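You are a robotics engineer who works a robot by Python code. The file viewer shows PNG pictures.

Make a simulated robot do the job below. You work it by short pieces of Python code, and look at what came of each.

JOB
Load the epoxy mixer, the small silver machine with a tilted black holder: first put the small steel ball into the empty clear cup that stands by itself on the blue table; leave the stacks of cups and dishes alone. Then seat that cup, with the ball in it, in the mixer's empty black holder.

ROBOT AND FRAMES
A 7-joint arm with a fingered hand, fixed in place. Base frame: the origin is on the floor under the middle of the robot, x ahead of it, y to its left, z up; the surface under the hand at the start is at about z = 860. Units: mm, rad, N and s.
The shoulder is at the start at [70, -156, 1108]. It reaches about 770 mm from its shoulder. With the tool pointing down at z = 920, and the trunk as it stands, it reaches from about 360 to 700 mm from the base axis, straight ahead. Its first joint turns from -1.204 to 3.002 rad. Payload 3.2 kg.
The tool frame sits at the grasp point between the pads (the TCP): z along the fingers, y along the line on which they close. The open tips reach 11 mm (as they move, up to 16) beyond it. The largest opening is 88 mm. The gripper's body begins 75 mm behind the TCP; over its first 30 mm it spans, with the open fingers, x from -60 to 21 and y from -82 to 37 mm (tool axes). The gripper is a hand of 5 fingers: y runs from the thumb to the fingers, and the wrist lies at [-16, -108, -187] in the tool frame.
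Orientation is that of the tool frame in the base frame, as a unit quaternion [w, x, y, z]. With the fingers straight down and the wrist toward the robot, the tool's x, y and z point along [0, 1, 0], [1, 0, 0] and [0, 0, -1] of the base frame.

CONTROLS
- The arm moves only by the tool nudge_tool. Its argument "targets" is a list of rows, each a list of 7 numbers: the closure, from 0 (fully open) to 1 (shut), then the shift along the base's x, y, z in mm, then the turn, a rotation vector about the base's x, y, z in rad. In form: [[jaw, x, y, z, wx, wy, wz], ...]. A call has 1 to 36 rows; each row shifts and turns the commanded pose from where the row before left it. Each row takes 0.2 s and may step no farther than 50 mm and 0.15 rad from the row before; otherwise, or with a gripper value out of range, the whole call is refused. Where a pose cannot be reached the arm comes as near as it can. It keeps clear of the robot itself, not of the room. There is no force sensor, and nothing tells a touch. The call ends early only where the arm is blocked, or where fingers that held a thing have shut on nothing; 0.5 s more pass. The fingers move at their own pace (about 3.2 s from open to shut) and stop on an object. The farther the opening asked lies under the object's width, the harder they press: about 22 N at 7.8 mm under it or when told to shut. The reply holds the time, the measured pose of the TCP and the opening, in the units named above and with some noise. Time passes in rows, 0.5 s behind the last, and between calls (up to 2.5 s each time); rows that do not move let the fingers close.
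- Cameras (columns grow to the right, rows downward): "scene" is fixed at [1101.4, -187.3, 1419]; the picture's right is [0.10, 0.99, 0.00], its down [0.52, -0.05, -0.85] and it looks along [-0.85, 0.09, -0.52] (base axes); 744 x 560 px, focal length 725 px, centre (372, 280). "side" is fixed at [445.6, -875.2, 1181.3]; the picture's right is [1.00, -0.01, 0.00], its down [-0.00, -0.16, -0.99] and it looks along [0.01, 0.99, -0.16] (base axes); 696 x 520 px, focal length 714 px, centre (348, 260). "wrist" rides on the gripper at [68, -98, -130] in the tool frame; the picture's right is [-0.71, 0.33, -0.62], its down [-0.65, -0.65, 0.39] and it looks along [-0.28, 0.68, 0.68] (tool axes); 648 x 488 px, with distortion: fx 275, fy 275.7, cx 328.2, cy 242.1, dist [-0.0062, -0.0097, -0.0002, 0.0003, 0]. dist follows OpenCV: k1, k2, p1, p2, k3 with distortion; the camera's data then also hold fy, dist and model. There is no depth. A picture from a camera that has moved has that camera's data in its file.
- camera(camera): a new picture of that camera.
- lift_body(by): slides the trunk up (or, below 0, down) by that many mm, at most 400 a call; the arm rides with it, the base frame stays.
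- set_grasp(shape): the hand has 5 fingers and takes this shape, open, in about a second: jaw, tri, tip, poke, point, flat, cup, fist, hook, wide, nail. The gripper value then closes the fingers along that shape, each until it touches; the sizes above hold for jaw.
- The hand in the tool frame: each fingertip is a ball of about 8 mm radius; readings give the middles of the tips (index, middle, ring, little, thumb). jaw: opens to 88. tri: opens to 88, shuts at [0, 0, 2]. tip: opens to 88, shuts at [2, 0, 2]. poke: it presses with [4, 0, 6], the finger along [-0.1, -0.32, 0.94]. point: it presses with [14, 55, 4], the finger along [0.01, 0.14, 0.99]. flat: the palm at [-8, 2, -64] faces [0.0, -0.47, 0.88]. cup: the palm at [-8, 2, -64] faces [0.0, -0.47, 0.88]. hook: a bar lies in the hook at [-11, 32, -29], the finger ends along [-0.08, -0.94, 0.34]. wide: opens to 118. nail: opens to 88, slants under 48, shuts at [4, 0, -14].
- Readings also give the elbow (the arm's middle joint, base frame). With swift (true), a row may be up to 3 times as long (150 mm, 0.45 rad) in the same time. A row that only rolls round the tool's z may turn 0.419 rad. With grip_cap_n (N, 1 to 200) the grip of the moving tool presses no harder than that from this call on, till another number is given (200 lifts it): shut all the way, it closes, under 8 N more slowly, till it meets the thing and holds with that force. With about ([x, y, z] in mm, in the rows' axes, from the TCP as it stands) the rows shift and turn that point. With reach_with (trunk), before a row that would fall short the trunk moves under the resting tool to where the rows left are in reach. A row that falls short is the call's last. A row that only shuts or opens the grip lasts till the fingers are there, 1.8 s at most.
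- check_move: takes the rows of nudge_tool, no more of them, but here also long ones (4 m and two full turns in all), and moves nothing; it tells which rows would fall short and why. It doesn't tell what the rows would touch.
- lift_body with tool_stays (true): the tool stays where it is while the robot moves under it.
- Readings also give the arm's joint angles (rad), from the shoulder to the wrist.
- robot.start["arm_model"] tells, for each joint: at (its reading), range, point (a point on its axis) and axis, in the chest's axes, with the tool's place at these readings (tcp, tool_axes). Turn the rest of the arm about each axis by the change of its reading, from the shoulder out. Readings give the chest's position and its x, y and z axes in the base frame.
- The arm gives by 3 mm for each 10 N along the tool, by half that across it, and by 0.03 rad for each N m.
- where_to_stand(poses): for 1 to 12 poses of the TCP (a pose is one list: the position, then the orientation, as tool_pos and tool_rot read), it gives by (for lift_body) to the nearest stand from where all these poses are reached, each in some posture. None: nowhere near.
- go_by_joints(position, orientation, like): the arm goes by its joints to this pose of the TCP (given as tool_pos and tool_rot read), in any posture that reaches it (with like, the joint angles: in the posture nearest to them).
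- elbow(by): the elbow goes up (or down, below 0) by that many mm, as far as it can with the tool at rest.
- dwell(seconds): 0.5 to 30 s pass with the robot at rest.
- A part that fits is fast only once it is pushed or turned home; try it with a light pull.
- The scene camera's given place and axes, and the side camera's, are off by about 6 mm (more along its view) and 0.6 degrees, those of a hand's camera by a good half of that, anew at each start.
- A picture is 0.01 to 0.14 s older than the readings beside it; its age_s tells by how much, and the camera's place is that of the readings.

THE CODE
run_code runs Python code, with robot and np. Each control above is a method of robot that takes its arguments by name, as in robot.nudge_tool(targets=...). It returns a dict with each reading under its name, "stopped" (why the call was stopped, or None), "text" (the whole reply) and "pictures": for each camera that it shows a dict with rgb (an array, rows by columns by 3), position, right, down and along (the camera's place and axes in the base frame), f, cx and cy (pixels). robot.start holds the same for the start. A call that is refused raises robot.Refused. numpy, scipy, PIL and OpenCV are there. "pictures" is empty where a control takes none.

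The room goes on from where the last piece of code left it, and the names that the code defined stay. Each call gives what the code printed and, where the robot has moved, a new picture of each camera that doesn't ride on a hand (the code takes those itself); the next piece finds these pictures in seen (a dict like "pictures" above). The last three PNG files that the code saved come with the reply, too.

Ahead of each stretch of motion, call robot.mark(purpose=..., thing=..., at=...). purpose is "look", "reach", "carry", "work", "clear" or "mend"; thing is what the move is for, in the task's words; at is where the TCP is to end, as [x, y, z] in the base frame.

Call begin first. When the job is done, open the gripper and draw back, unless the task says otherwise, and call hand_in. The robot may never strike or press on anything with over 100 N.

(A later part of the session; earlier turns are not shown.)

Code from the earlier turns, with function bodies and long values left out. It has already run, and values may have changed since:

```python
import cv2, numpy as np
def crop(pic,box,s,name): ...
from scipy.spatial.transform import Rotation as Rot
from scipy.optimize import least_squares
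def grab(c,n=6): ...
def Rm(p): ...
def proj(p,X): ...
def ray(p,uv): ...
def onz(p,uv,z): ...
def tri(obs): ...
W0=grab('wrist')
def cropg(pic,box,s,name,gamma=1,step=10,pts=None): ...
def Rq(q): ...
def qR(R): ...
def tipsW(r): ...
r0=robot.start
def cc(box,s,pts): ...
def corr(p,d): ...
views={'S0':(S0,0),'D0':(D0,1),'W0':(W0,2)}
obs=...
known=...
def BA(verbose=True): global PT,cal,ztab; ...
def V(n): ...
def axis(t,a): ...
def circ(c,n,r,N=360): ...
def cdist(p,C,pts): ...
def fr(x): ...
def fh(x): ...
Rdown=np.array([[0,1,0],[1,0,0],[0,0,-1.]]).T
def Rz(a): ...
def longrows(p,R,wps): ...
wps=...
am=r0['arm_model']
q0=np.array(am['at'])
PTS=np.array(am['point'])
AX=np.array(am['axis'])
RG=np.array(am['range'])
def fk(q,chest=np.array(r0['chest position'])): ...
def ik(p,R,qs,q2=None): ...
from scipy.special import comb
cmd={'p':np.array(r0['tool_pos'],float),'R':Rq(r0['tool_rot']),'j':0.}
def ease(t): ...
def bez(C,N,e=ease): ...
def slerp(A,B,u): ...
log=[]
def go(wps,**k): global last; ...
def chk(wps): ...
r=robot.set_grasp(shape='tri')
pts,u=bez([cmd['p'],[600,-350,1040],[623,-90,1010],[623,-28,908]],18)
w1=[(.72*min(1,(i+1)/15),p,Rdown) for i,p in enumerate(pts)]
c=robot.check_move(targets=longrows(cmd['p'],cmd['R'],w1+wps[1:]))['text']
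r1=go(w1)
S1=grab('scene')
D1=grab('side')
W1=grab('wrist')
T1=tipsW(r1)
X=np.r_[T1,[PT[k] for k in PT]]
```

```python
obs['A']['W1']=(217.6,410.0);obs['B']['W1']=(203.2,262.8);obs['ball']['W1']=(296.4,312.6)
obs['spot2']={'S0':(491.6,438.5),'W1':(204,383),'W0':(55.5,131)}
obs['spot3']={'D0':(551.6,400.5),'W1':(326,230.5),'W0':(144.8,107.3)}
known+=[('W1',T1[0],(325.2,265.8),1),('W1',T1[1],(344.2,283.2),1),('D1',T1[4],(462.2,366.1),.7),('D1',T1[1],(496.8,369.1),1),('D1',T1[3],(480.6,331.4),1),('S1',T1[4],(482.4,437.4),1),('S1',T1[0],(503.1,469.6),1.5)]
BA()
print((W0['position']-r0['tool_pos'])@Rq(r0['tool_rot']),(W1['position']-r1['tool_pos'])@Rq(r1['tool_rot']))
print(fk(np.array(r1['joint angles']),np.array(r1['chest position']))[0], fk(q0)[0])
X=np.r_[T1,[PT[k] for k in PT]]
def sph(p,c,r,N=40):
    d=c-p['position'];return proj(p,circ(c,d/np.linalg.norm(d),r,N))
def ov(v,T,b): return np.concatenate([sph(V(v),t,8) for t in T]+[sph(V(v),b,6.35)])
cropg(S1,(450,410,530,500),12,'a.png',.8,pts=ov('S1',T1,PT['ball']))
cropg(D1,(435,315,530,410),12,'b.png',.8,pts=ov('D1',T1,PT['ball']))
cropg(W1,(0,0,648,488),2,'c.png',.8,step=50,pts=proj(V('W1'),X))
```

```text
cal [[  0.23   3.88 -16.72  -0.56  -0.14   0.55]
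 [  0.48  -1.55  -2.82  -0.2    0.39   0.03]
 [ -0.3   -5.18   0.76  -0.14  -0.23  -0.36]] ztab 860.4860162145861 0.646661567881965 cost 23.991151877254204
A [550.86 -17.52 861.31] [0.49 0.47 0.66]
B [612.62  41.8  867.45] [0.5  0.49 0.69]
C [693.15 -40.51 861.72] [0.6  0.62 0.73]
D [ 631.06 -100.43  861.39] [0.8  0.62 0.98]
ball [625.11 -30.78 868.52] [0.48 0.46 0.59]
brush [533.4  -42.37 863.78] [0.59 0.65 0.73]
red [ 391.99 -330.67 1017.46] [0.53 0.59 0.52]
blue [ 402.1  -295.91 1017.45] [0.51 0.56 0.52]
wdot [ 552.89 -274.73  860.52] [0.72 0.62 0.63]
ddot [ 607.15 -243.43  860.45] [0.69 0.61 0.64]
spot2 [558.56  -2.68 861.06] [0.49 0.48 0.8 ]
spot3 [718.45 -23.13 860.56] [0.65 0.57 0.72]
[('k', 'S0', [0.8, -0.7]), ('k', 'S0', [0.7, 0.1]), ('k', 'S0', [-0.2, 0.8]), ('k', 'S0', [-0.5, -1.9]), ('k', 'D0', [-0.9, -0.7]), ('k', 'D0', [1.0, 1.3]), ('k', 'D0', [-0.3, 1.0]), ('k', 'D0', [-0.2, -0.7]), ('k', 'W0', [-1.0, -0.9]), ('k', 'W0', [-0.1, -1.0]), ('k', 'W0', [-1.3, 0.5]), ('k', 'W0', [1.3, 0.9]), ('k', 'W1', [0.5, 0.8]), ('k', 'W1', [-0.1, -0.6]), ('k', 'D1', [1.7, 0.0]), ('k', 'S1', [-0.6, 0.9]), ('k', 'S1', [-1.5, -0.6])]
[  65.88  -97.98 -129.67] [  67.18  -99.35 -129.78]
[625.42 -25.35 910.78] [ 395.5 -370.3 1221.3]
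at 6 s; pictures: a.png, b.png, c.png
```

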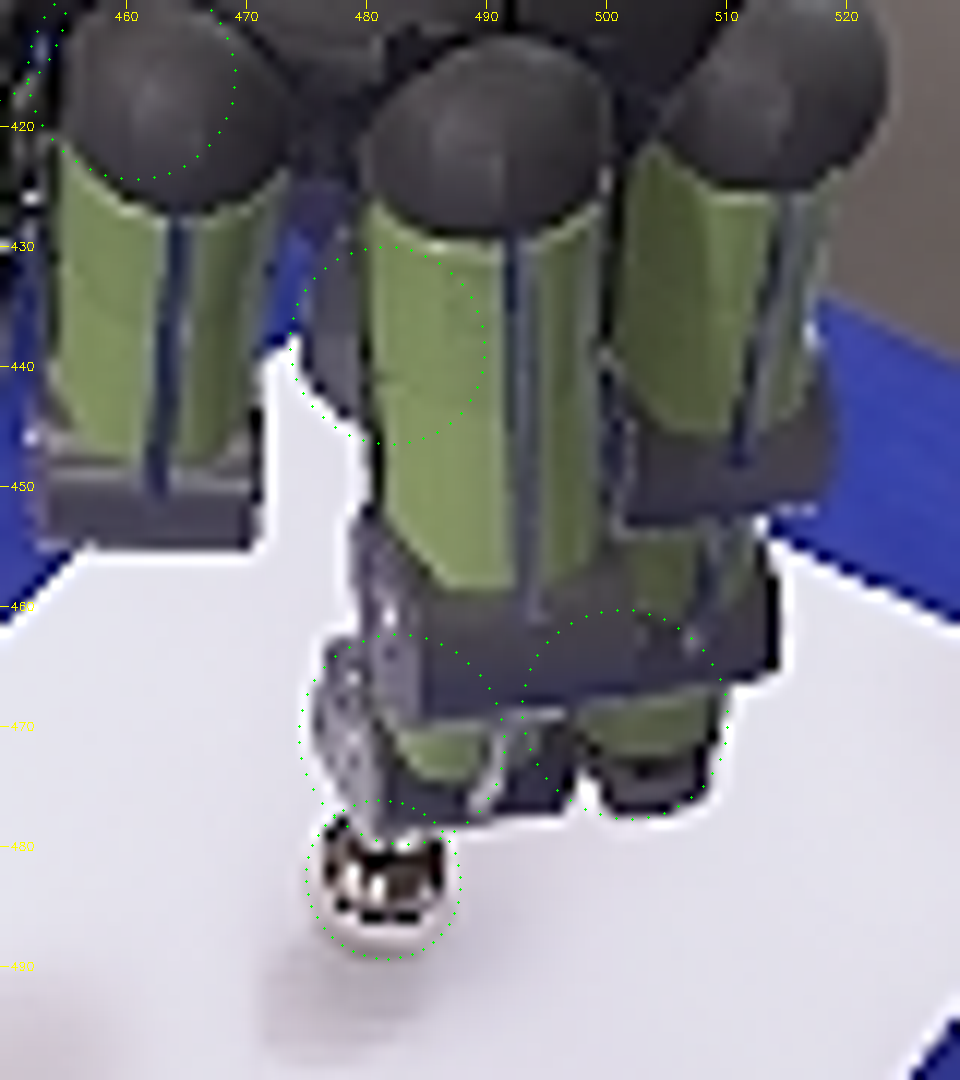

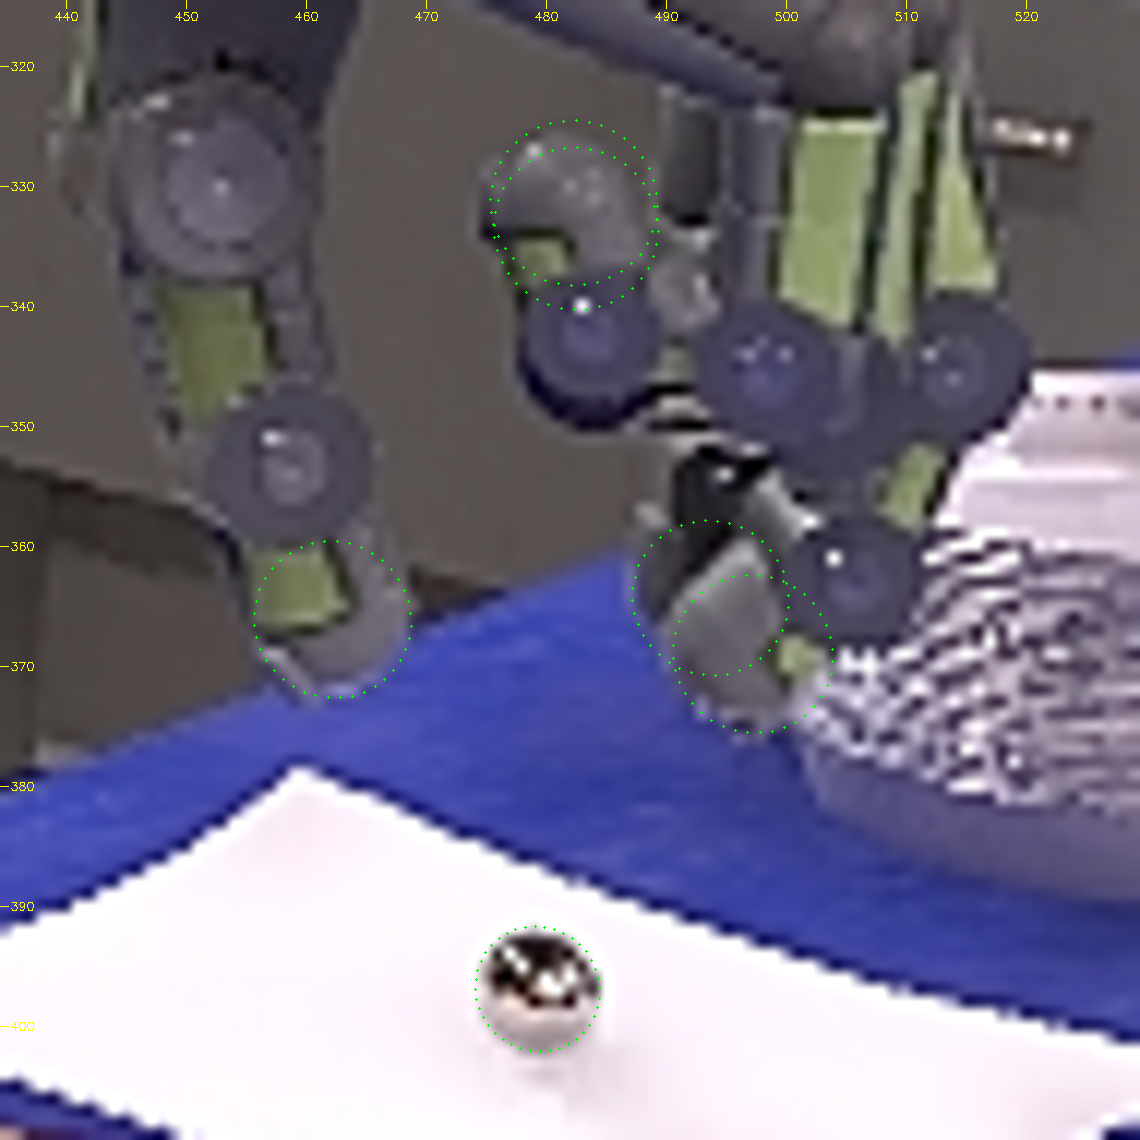

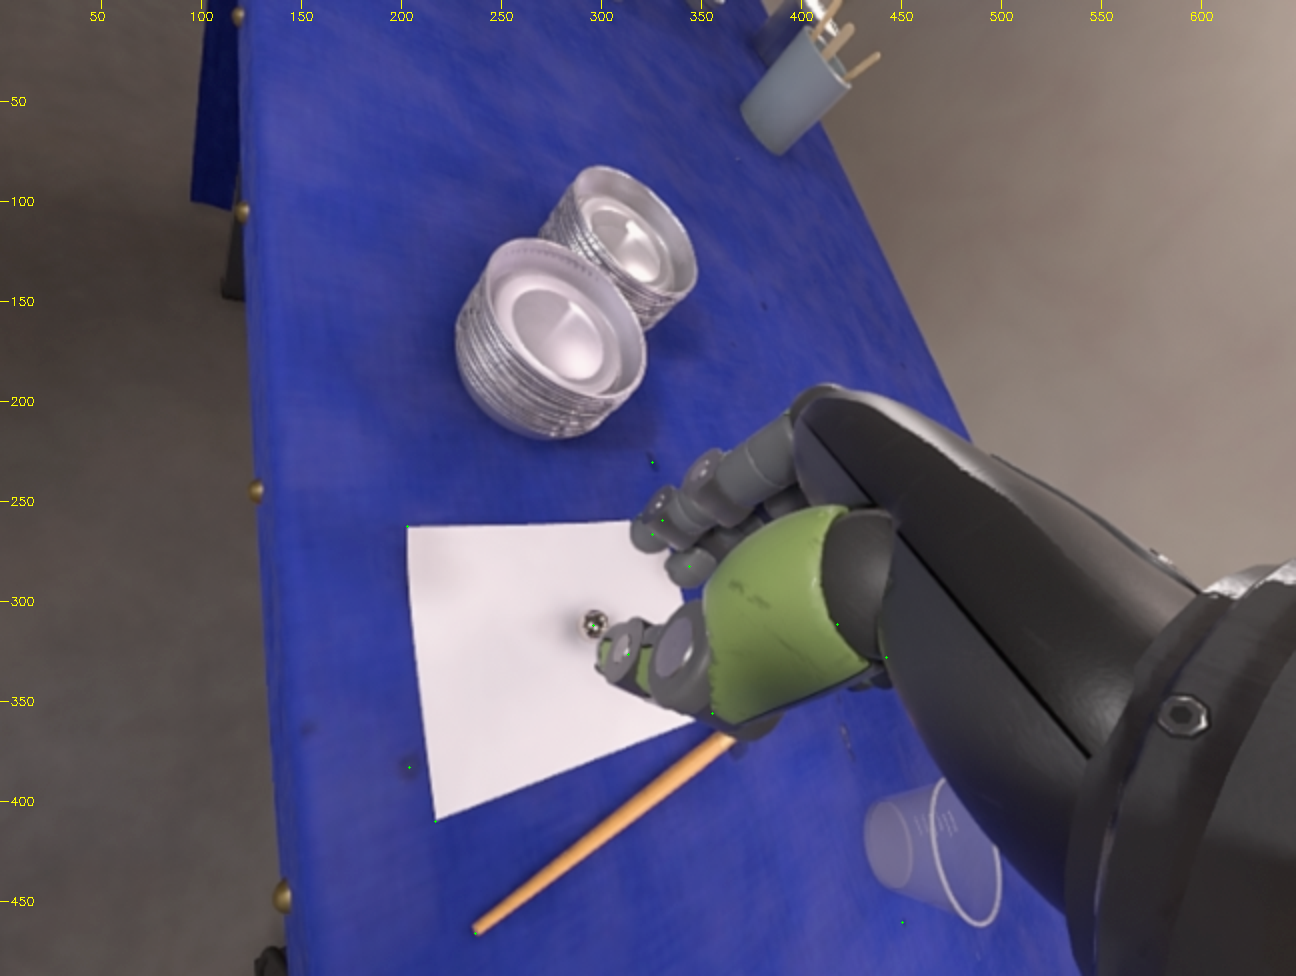

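```python
robot.mark(purpose='reach',thing='small steel ball',at=[624,-30.5,874])
tgt=cmd['p']+np.array([-0.7,-3.0,-35.5])
pts,u=bez([cmd['p'],tgt+[0,0,18],tgt],6)
r2=go([(.72,p,Rdown) for p in pts])
S2=grab('scene');D2=grab('side');W2=grab('wrist')
views.update(S2=(S2,0),D2=(D2,1),W2=(W2,2))
T2=tipsW(r2);print(T2,(W2['position']-r2['tool_pos'])@Rq(r2['tool_rot']))
cropg(S2,(450,440,530,530),10,'a.png',.8,pts=ov('S2',T2,PT['ball']))
cropg(D2,(435,345,530,430),11,'b.png',.8,pts=ov('D2',T2,PT['ball']))
cropg(W2,(280,240,380,350),9,'c.png',.8,pts=ov('W2',T2,PT['ball']))
```

```text
time: 7.8
tool_pos: [623.4, -29.3, 873.4]
tool_rot: [-0.002, 0.707, 0.707, -0.001]
finger_gap: 24.8
shape: tri
fingertips: [[8.8, 19.7, 3.2], [-9.3, 20.1, 3.3], [-28.6, -3.9, -47.0], [-41.7, -7.0, -53.2], [-0.5, -21.6, 2.5]]
joint angles: [2.267, -0.307, 0.035, 1.393, -0.086, -0.227, 0.393]
elbow: [269.4, -81.8, 1239.3]
joints allow a turn about the tool's z of: [0.0, -1.396]
trunk travel left (down, up): [-733.0, 107.0]
chest position: [1.9, 0.0, 1106.3]
chest axes: [[1.0, 0.0, -0.0011], [0.0, 1.0, 0.0005], [0.0011, -0.0005, 1.0]]
cmd [622.3 -31.  872.5] rot err [0.08 0.24 0.  ]
[[643.09 -20.5  870.13]
 [643.49 -38.6  870.  ]
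 [619.7  -57.97 920.38]
 [616.63 -71.08 926.57]
 [601.79 -29.8  870.99]] [  66.88  -98.55 -129.29]
at 8 s; pictures: scene, side, a.png, b.png, c.png
```

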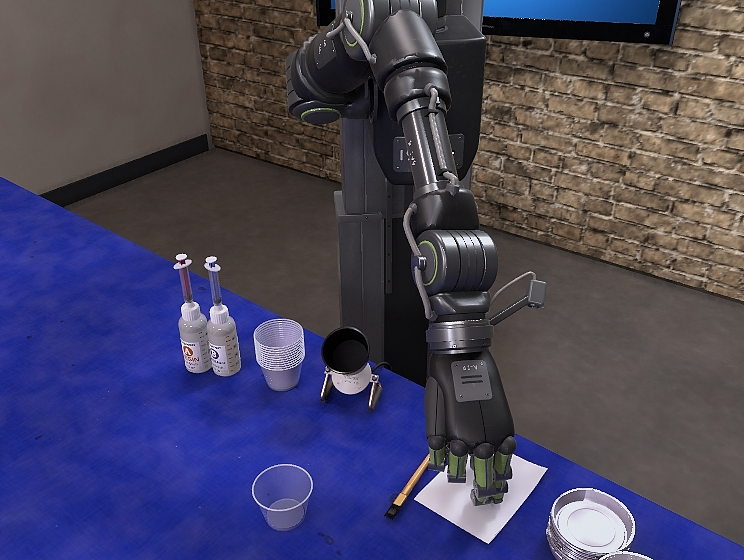

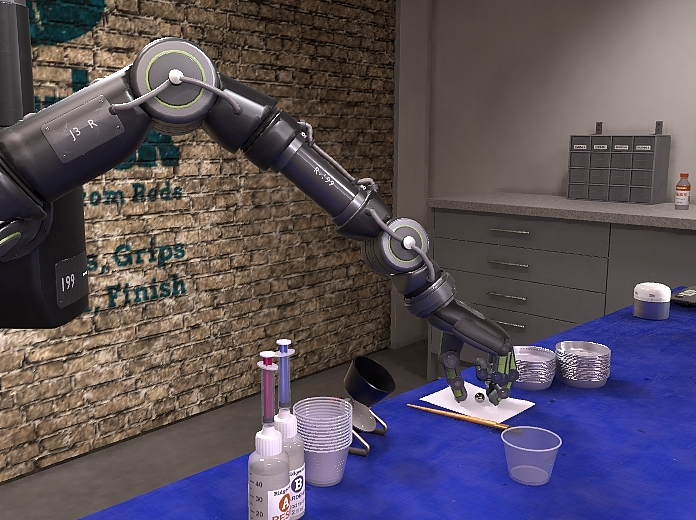

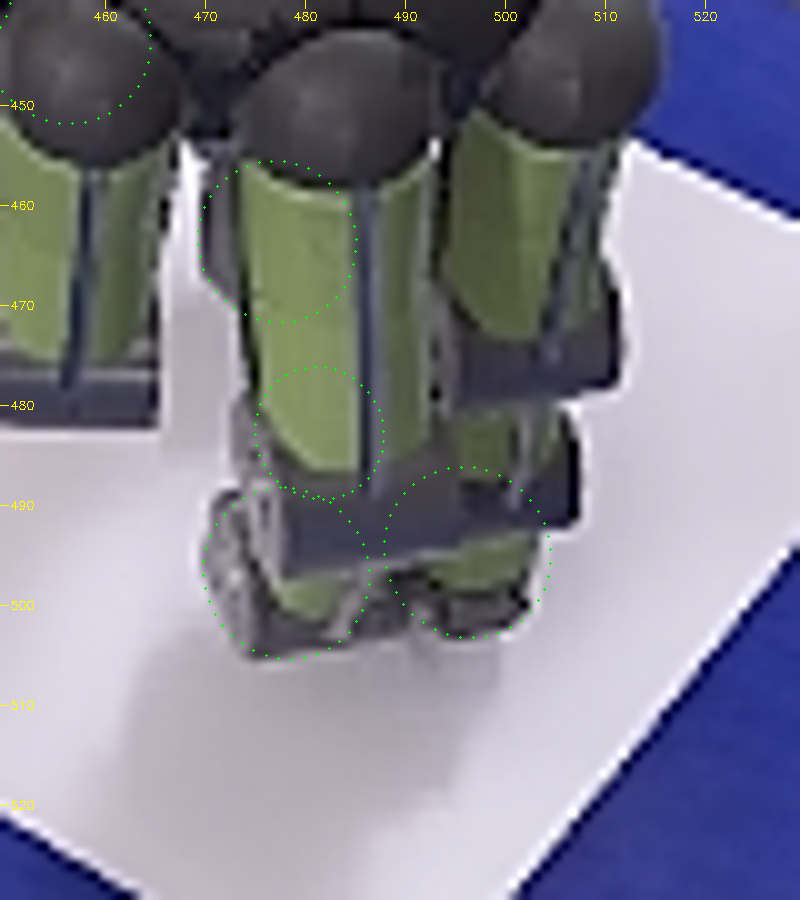

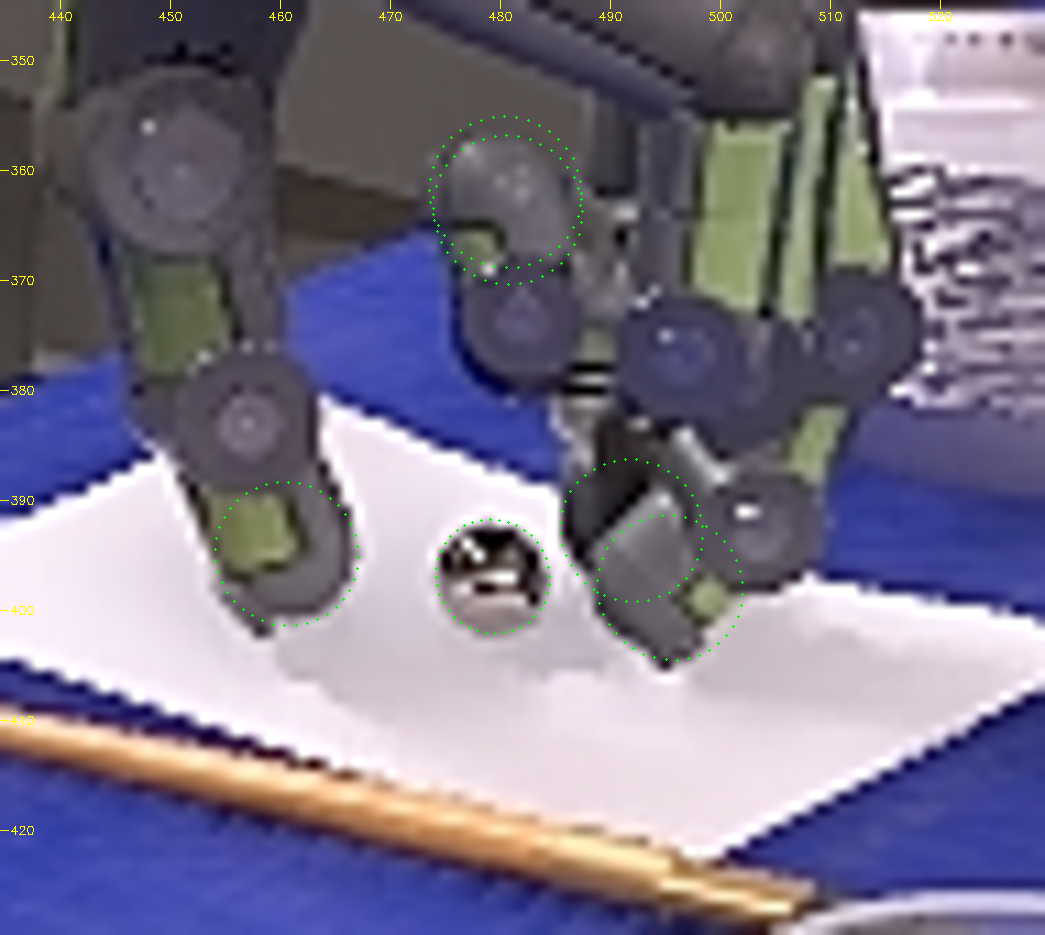

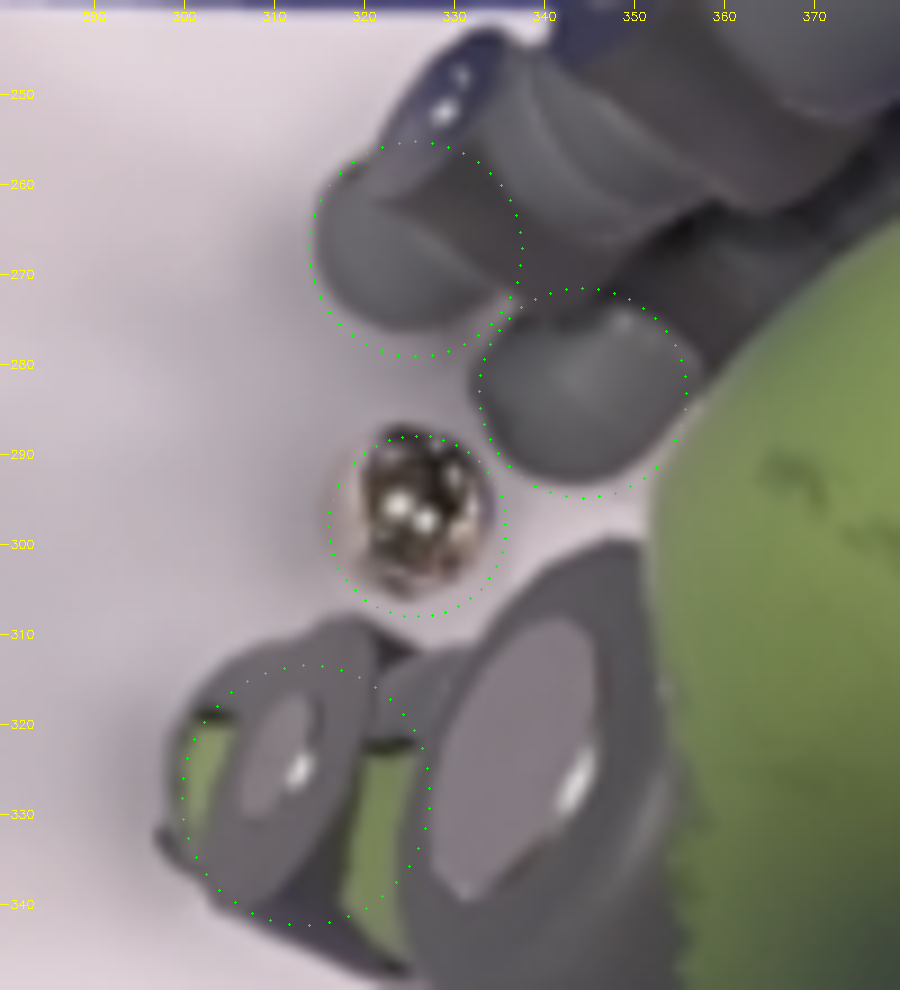

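```python
p=cmd['p'].copy()
r3=go([(1.,p,Rdown),(1.,p,Rdown)],grip_cap_n=5)
D3=grab('side',3);W3=grab('wrist',3)
cropg(D3,(435,345,530,430),9,'b.png',.8)
cropg(W3,(280,240,380,350),7,'c.png',.8)
```

```text
time: 9.8
tool_pos: [623.0, -29.4, 873.7]
tool_rot: [-0.002, 0.707, 0.707, -0.001]
finger_gap: 0.0
shape: tri
fingertips: [[9.6, 10.6, 2.4], [-9.9, 5.1, 2.3], [-28.8, -3.7, -50.8], [-41.8, -6.5, -56.6], [-1.6, -8.1, 2.8]]
joint angles: [2.269, -0.307, 0.035, 1.393, -0.086, -0.229, 0.393]
elbow: [269.4, -81.8, 1239.3]
joints allow a turn about the tool's z of: [0.0, -1.396]
trunk travel left (down, up): [-733.0, 107.0]
chest position: [1.5, -0.1, 1106.3]
chest axes: [[1.0, 0.0, -0.0008], [0.0, 1.0, 0.0005], [0.0008, -0.0005, 1.0]]
cmd [622.3 -31.  872.5] rot err [0.08 0.24 0.  ]
at 10 s; pictures: scene, side, b.png, c.png
```

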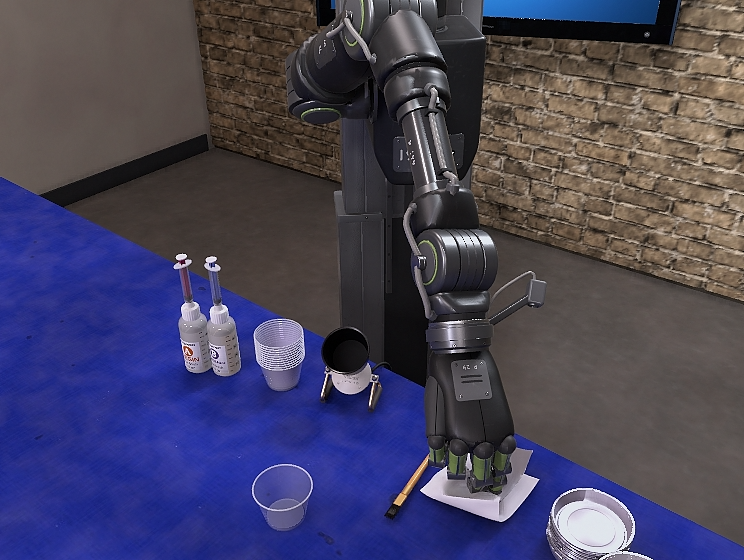

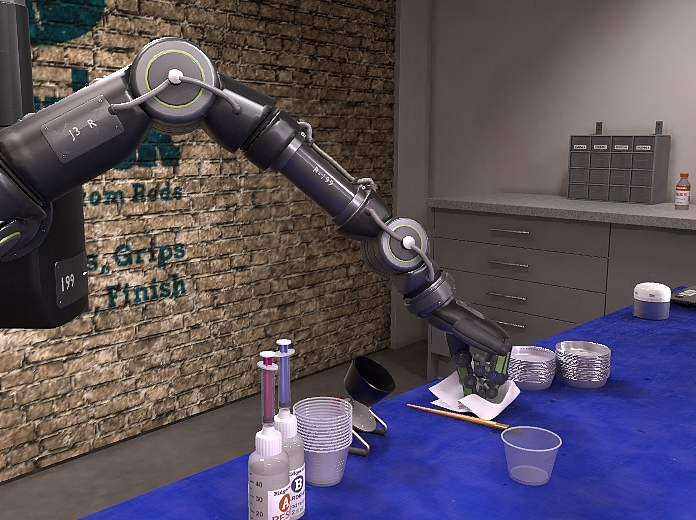

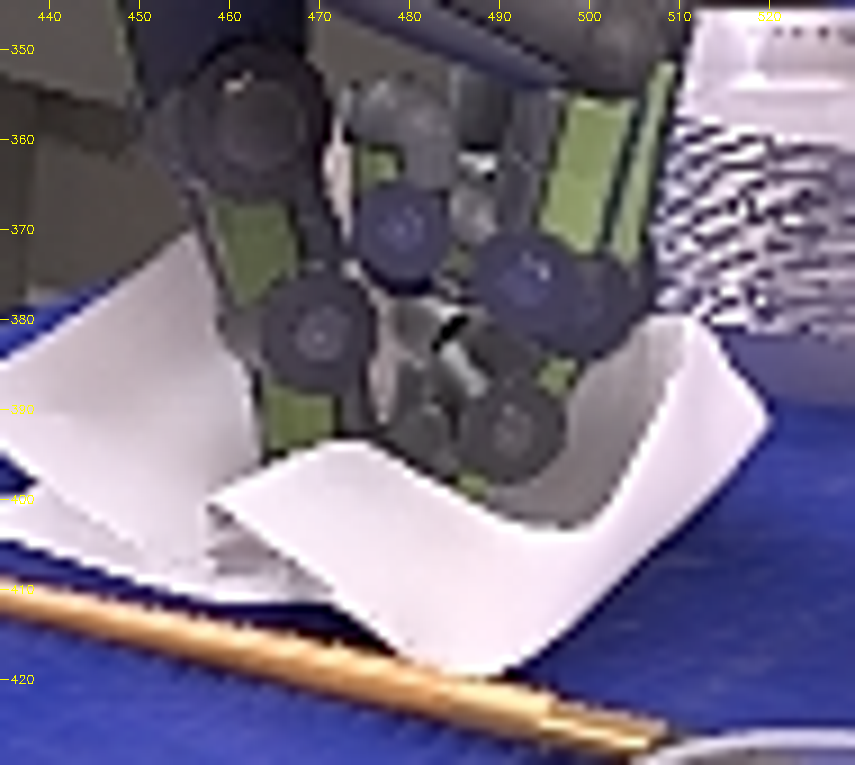

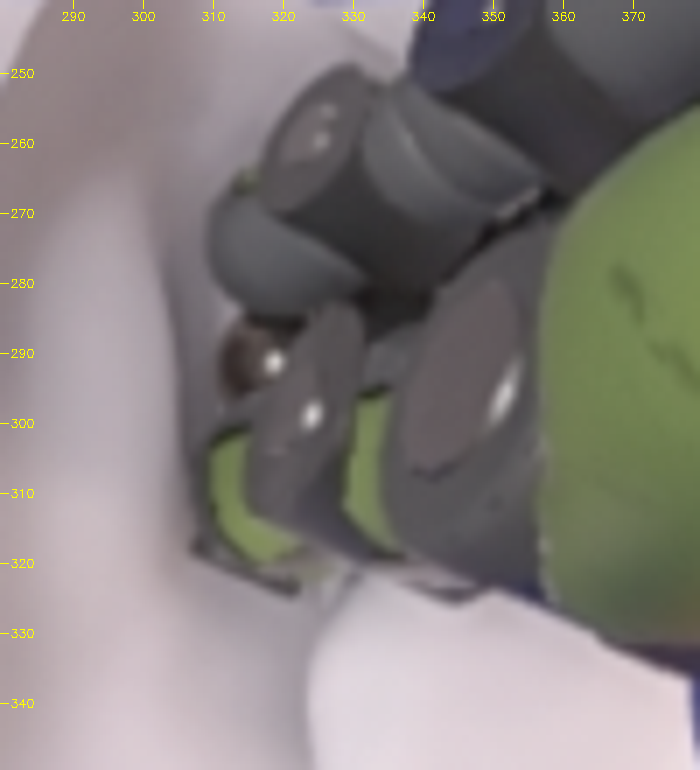

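```python
S3=grab('scene');D3=grab('side');W3=grab('wrist')
views.update(S3=(S3,0),D3=(D3,1),W3=(W3,2))
T3=tipsW(r3);print(T3)
for z in(864,866,868,870,872):
    b=onz(V('W3'),(320.5,291.5),z);print(b,(b-r3['tool_pos'])@Rq(r3['tool_rot']),np.linalg.norm(T3[[0,1,4]]-b,axis=1))
cropg(S3,(400,420,560,540),7,'a.png',.8)
cropg(D3,(410,345,540,430),9,'b.png',.8)
cropg(W3,(200,200,420,420),5,'c.png',.7,pts=np.concatenate([sph(V('W3'),t,7.5) for t in T3[[0,1,4]]]))
```

```text
[[633.59 -19.8  871.27]
 [628.09 -39.3  871.36]
 [619.52 -58.27 924.47]
 [616.74 -71.28 930.27]
 [614.89 -31.   870.93]]
[629.23 -27.68 864.  ] [1.71 6.28 9.68] [11.57 13.8  16.27]
[627.81 -26.7  866.  ] [2.68 4.84 7.68] [10.44 13.69 14.48]
[626.38 -25.73 868.  ] [3.66 3.4  5.69] [ 9.89 14.08 12.98]
[624.95 -24.76 870.  ] [4.64 1.97 3.7 ] [10.04 14.93 11.88]
[623.53 -23.79 872.  ] [5.61 0.53 1.71] [10.85 16.18 11.3 ]
at 10 s; pictures: a.png, b.png, c.png
```

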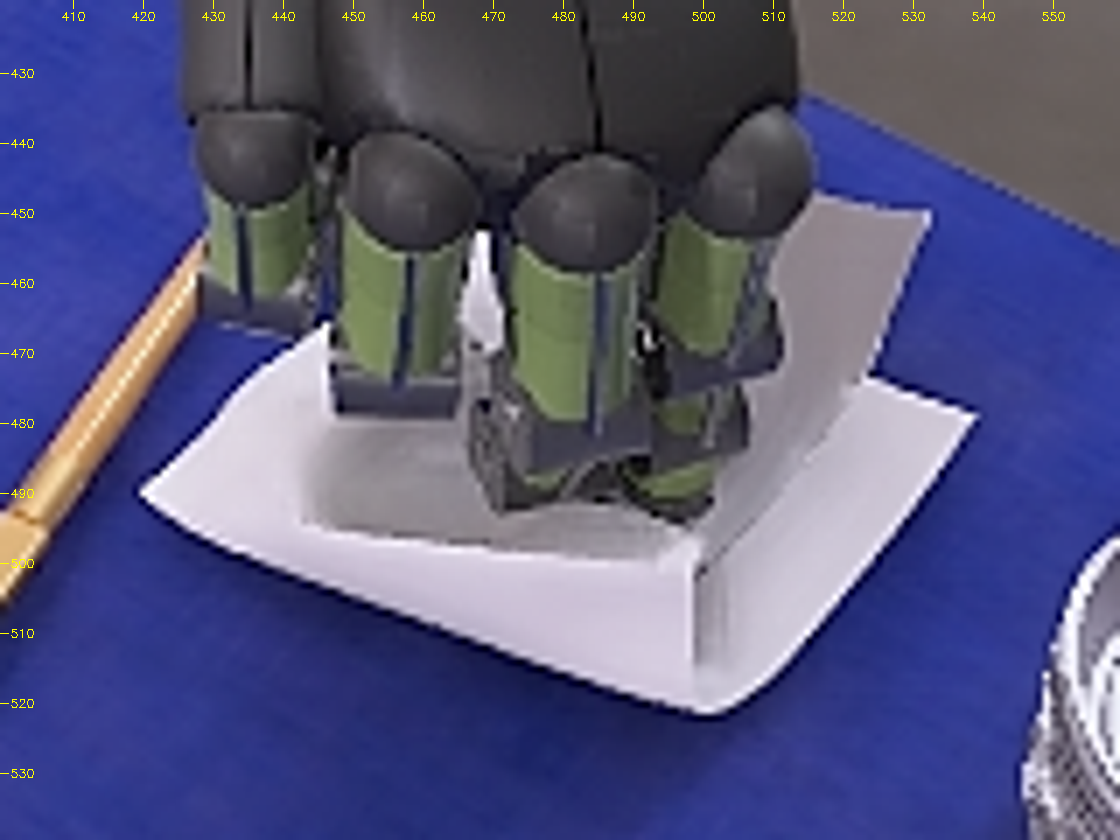

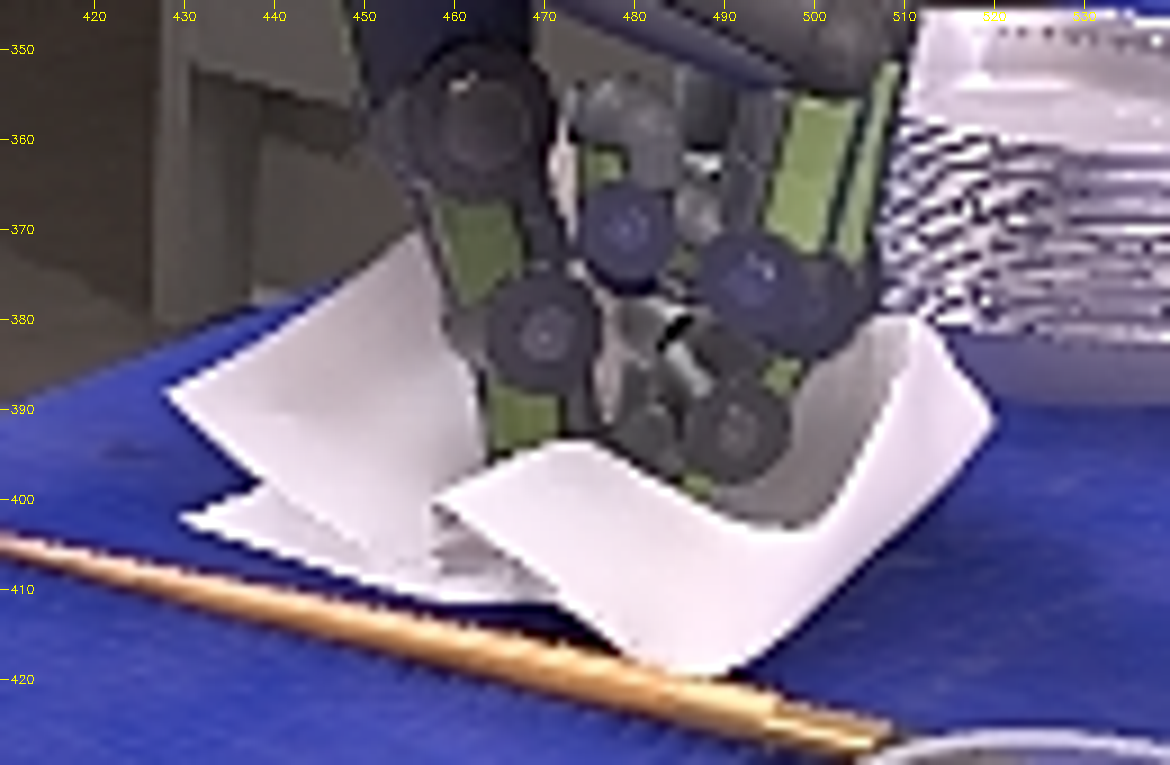

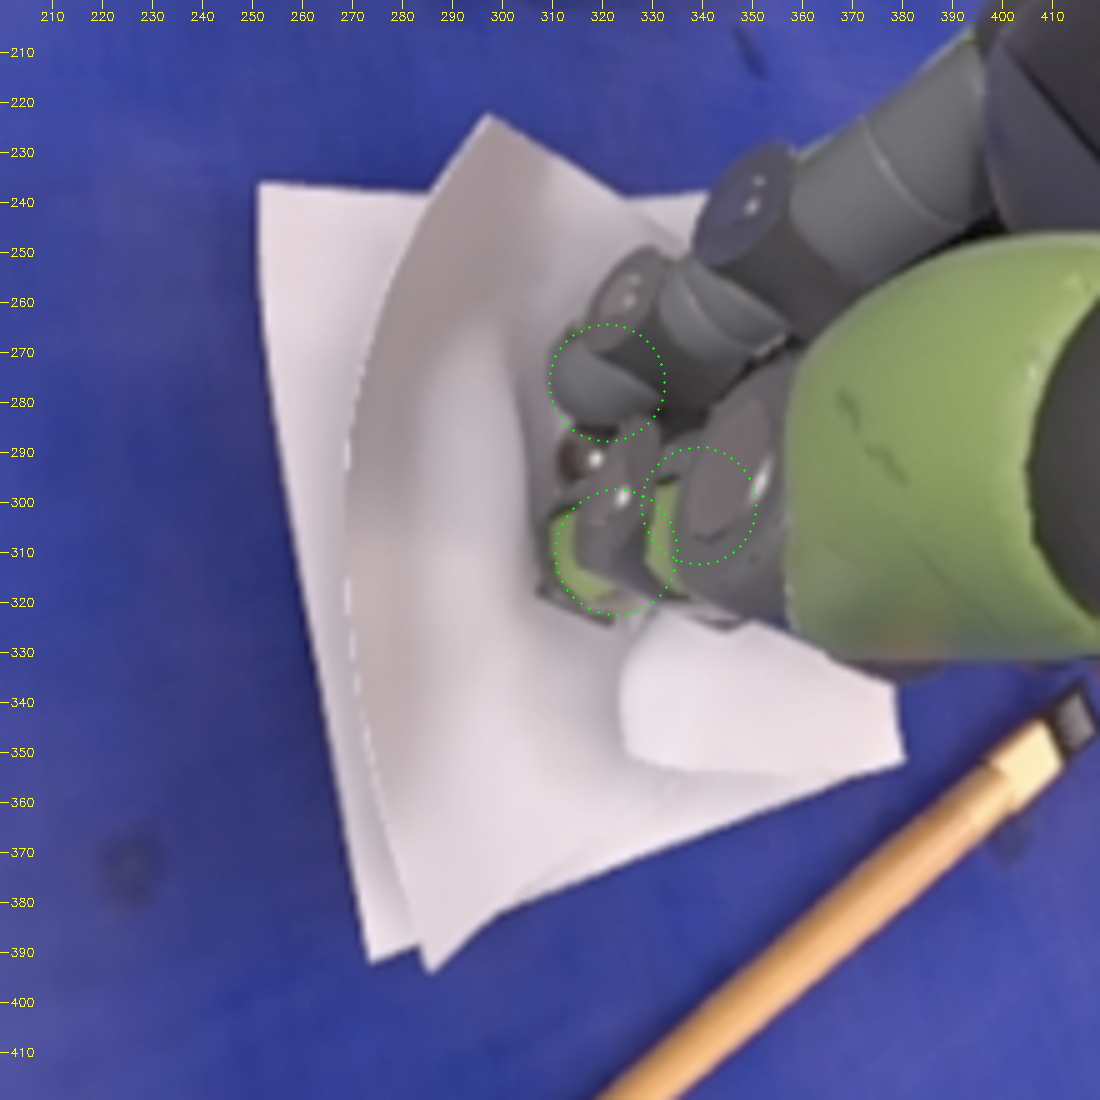

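```python
robot.mark(purpose='carry',thing='small steel ball',at=[635,-226,895])
p=cmd['p'].copy()
r4=go([(1.,p+[0,0,z],Rdown) for z in(2,5,9,12)])
S4=grab('scene');D4=grab('side');W4=grab('wrist')
cropg(S4,(400,420,560,550),6,'a.png',.8)
cropg(D4,(410,345,540,430),9,'b.png',.8)
cropg(W4,(200,200,420,420),5,'c.png',.7)
```

```text
time: 11.2
tool_pos: [622.6, -29.5, 885.6]
tool_rot: [-0.002, 0.707, 0.707, -0.001]
finger_gap: 0.0
shape: tri
fingertips: [[9.6, 10.6, 2.4], [-9.9, 5.1, 2.3], [-28.2, -2.9, -53.7], [-40.9, -5.2, -59.8], [-1.6, -8.1, 2.8]]
joint angles: [2.299, -0.297, 0.047, 1.398, -0.087, -0.253, 0.386]
elbow: [265.0, -83.5, 1244.5]
joints allow a turn about the tool's z of: [0.0, -1.396]
trunk travel left (down, up): [-733.0, 107.0]
chest position: [1.9, -0.1, 1106.3]
chest axes: [[1.0, 0.0, -0.0011], [0.0, 1.0, 0.0006], [0.0011, -0.0006, 1.0]]
cmd [622.3 -31.  884.5] rot err [0.08 0.24 0.  ]
at 14 s; pictures: scene, side, a.png, b.png, c.png
```

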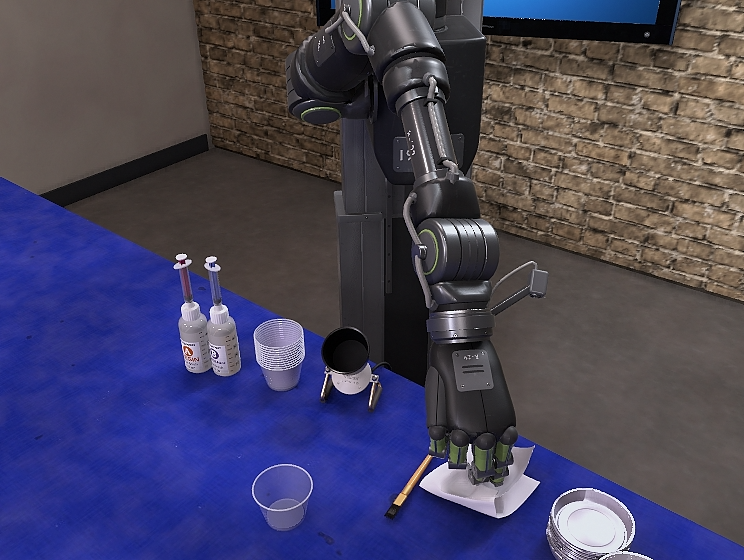

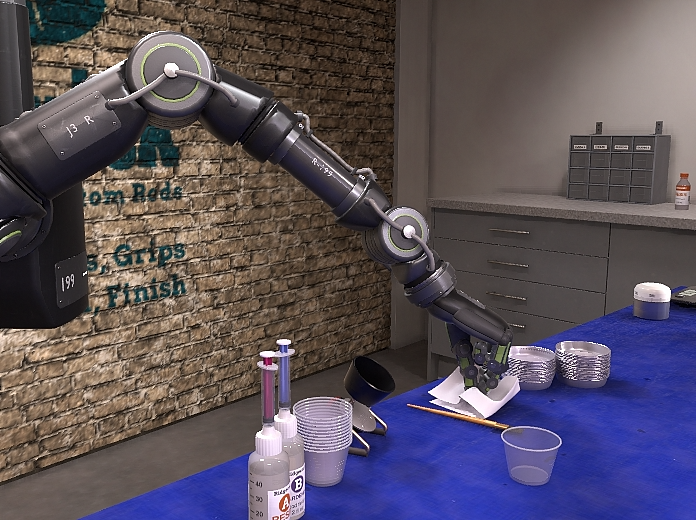

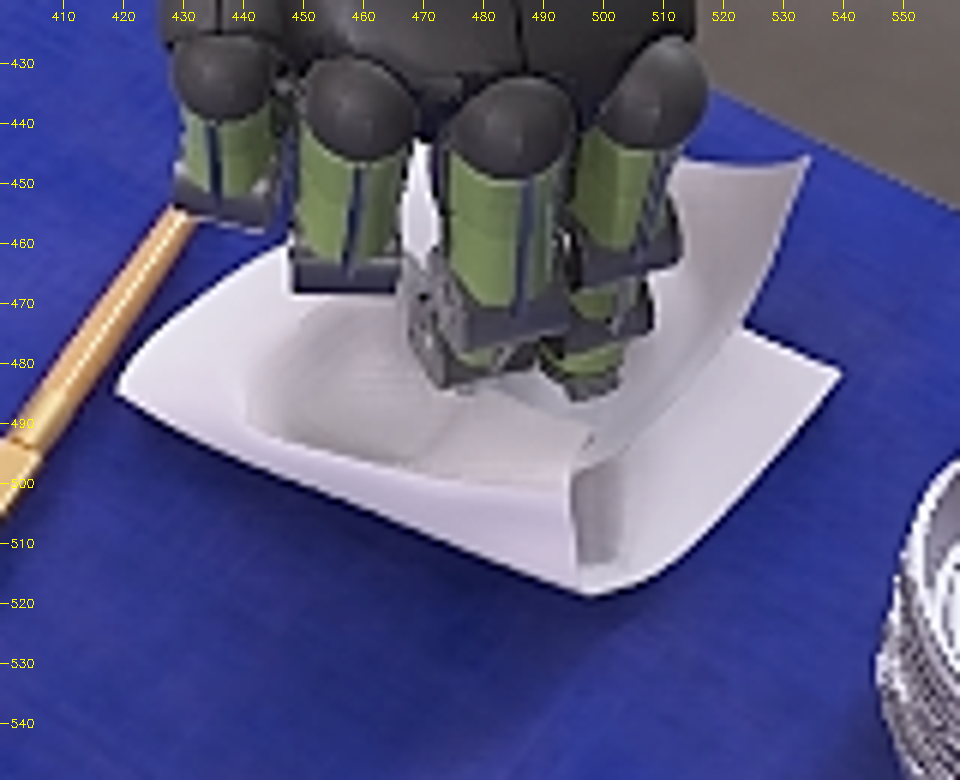

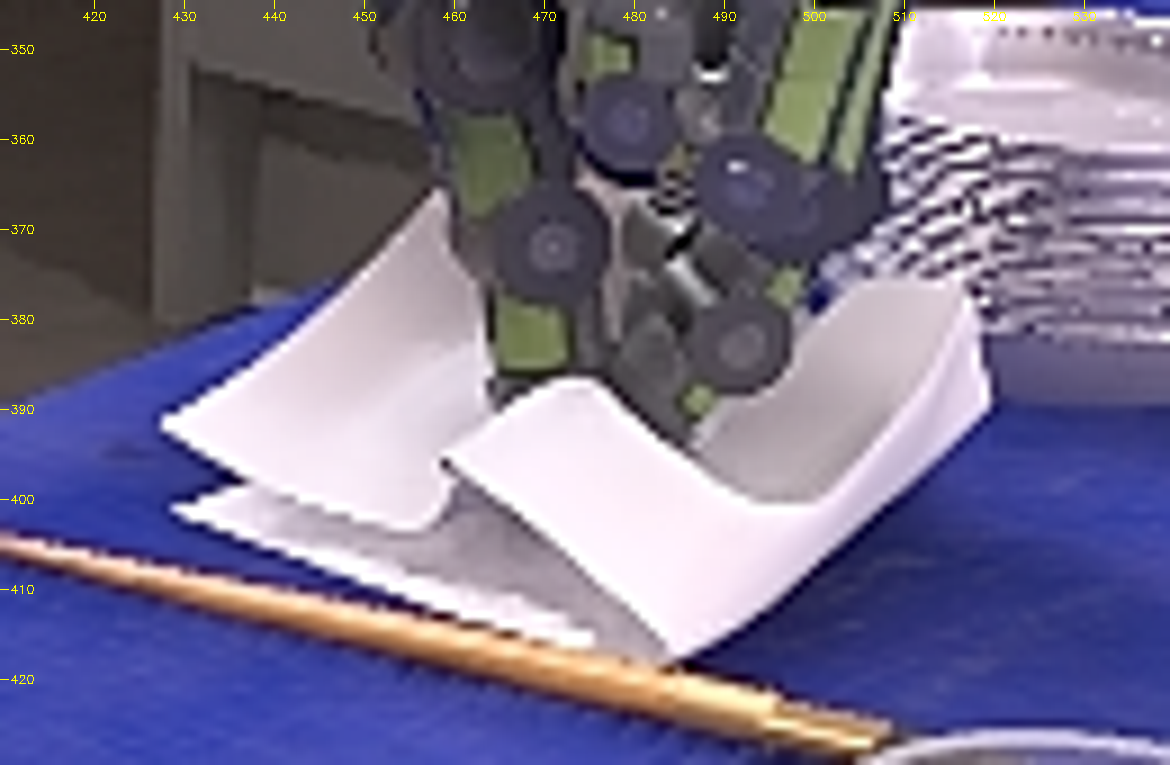

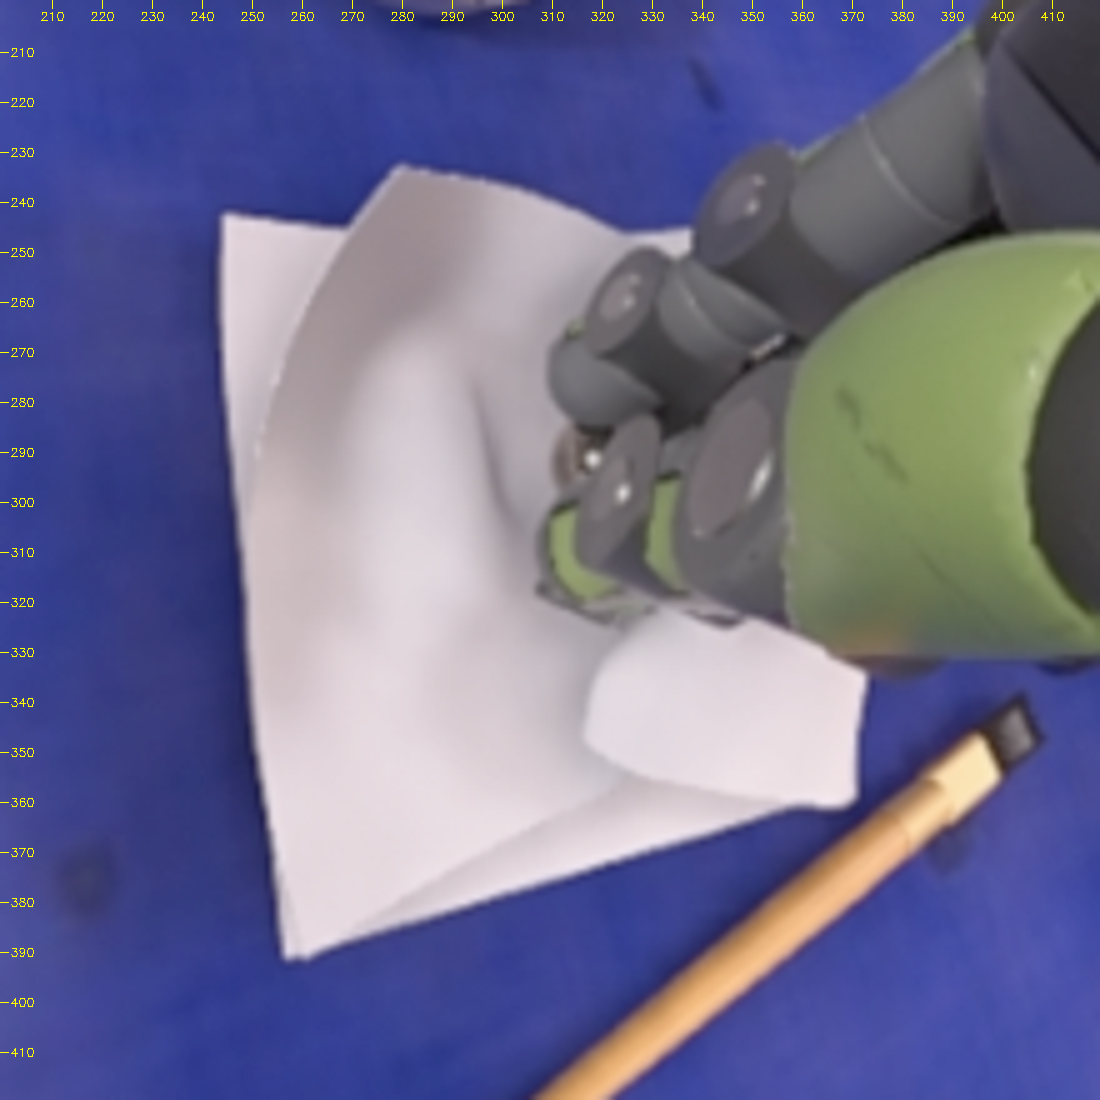

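```python
robot.mark(purpose='mend',thing='small steel ball',at=[623,-29.5,875])
p=cmd['p'].copy()
r5=go([(1.,p+[0,0,-z],Rdown) for z in(3,8,11)]+[(.74,p+[0,0,-11],Rdown)])
S5=grab('scene');D5=grab('side');W5=grab('wrist')
cropg(S5,(400,420,560,550),6,'a.png',.8)
cropg(D5,(410,345,540,430),9,'b.png',.8)
cropg(W5,(200,200,420,420),5,'c.png',.7)
```

```text
time: 15.4
tool_pos: [622.6, -31.0, 874.1]
tool_rot: [-0.002, 0.707, 0.707, -0.001]
finger_gap: 24.9
shape: tri
fingertips: [[10.0, 21.5, 2.8], [-8.9, 19.1, 3.2], [-27.3, -5.4, -47.7], [-42.1, -7.1, -53.2], [0.0, -18.3, 2.2]]
joint angles: [2.271, -0.305, 0.037, 1.396, -0.086, -0.227, 0.391]
elbow: [270.0, -79.4, 1238.3]
joints allow a turn about the tool's z of: [0.0, -1.396]
trunk travel left (down, up): [-733.0, 107.0]
chest position: [1.8, -0.1, 1106.3]
chest axes: [[1.0, 0.0, -0.001], [0.0, 1.0, 0.0005], [0.001, -0.0005, 1.0]]
cmd [622.3 -31.  873.5] rot err [0.08 0.24 0.  ]
at 16 s; pictures: scene, side, a.png, b.png, c.png
```

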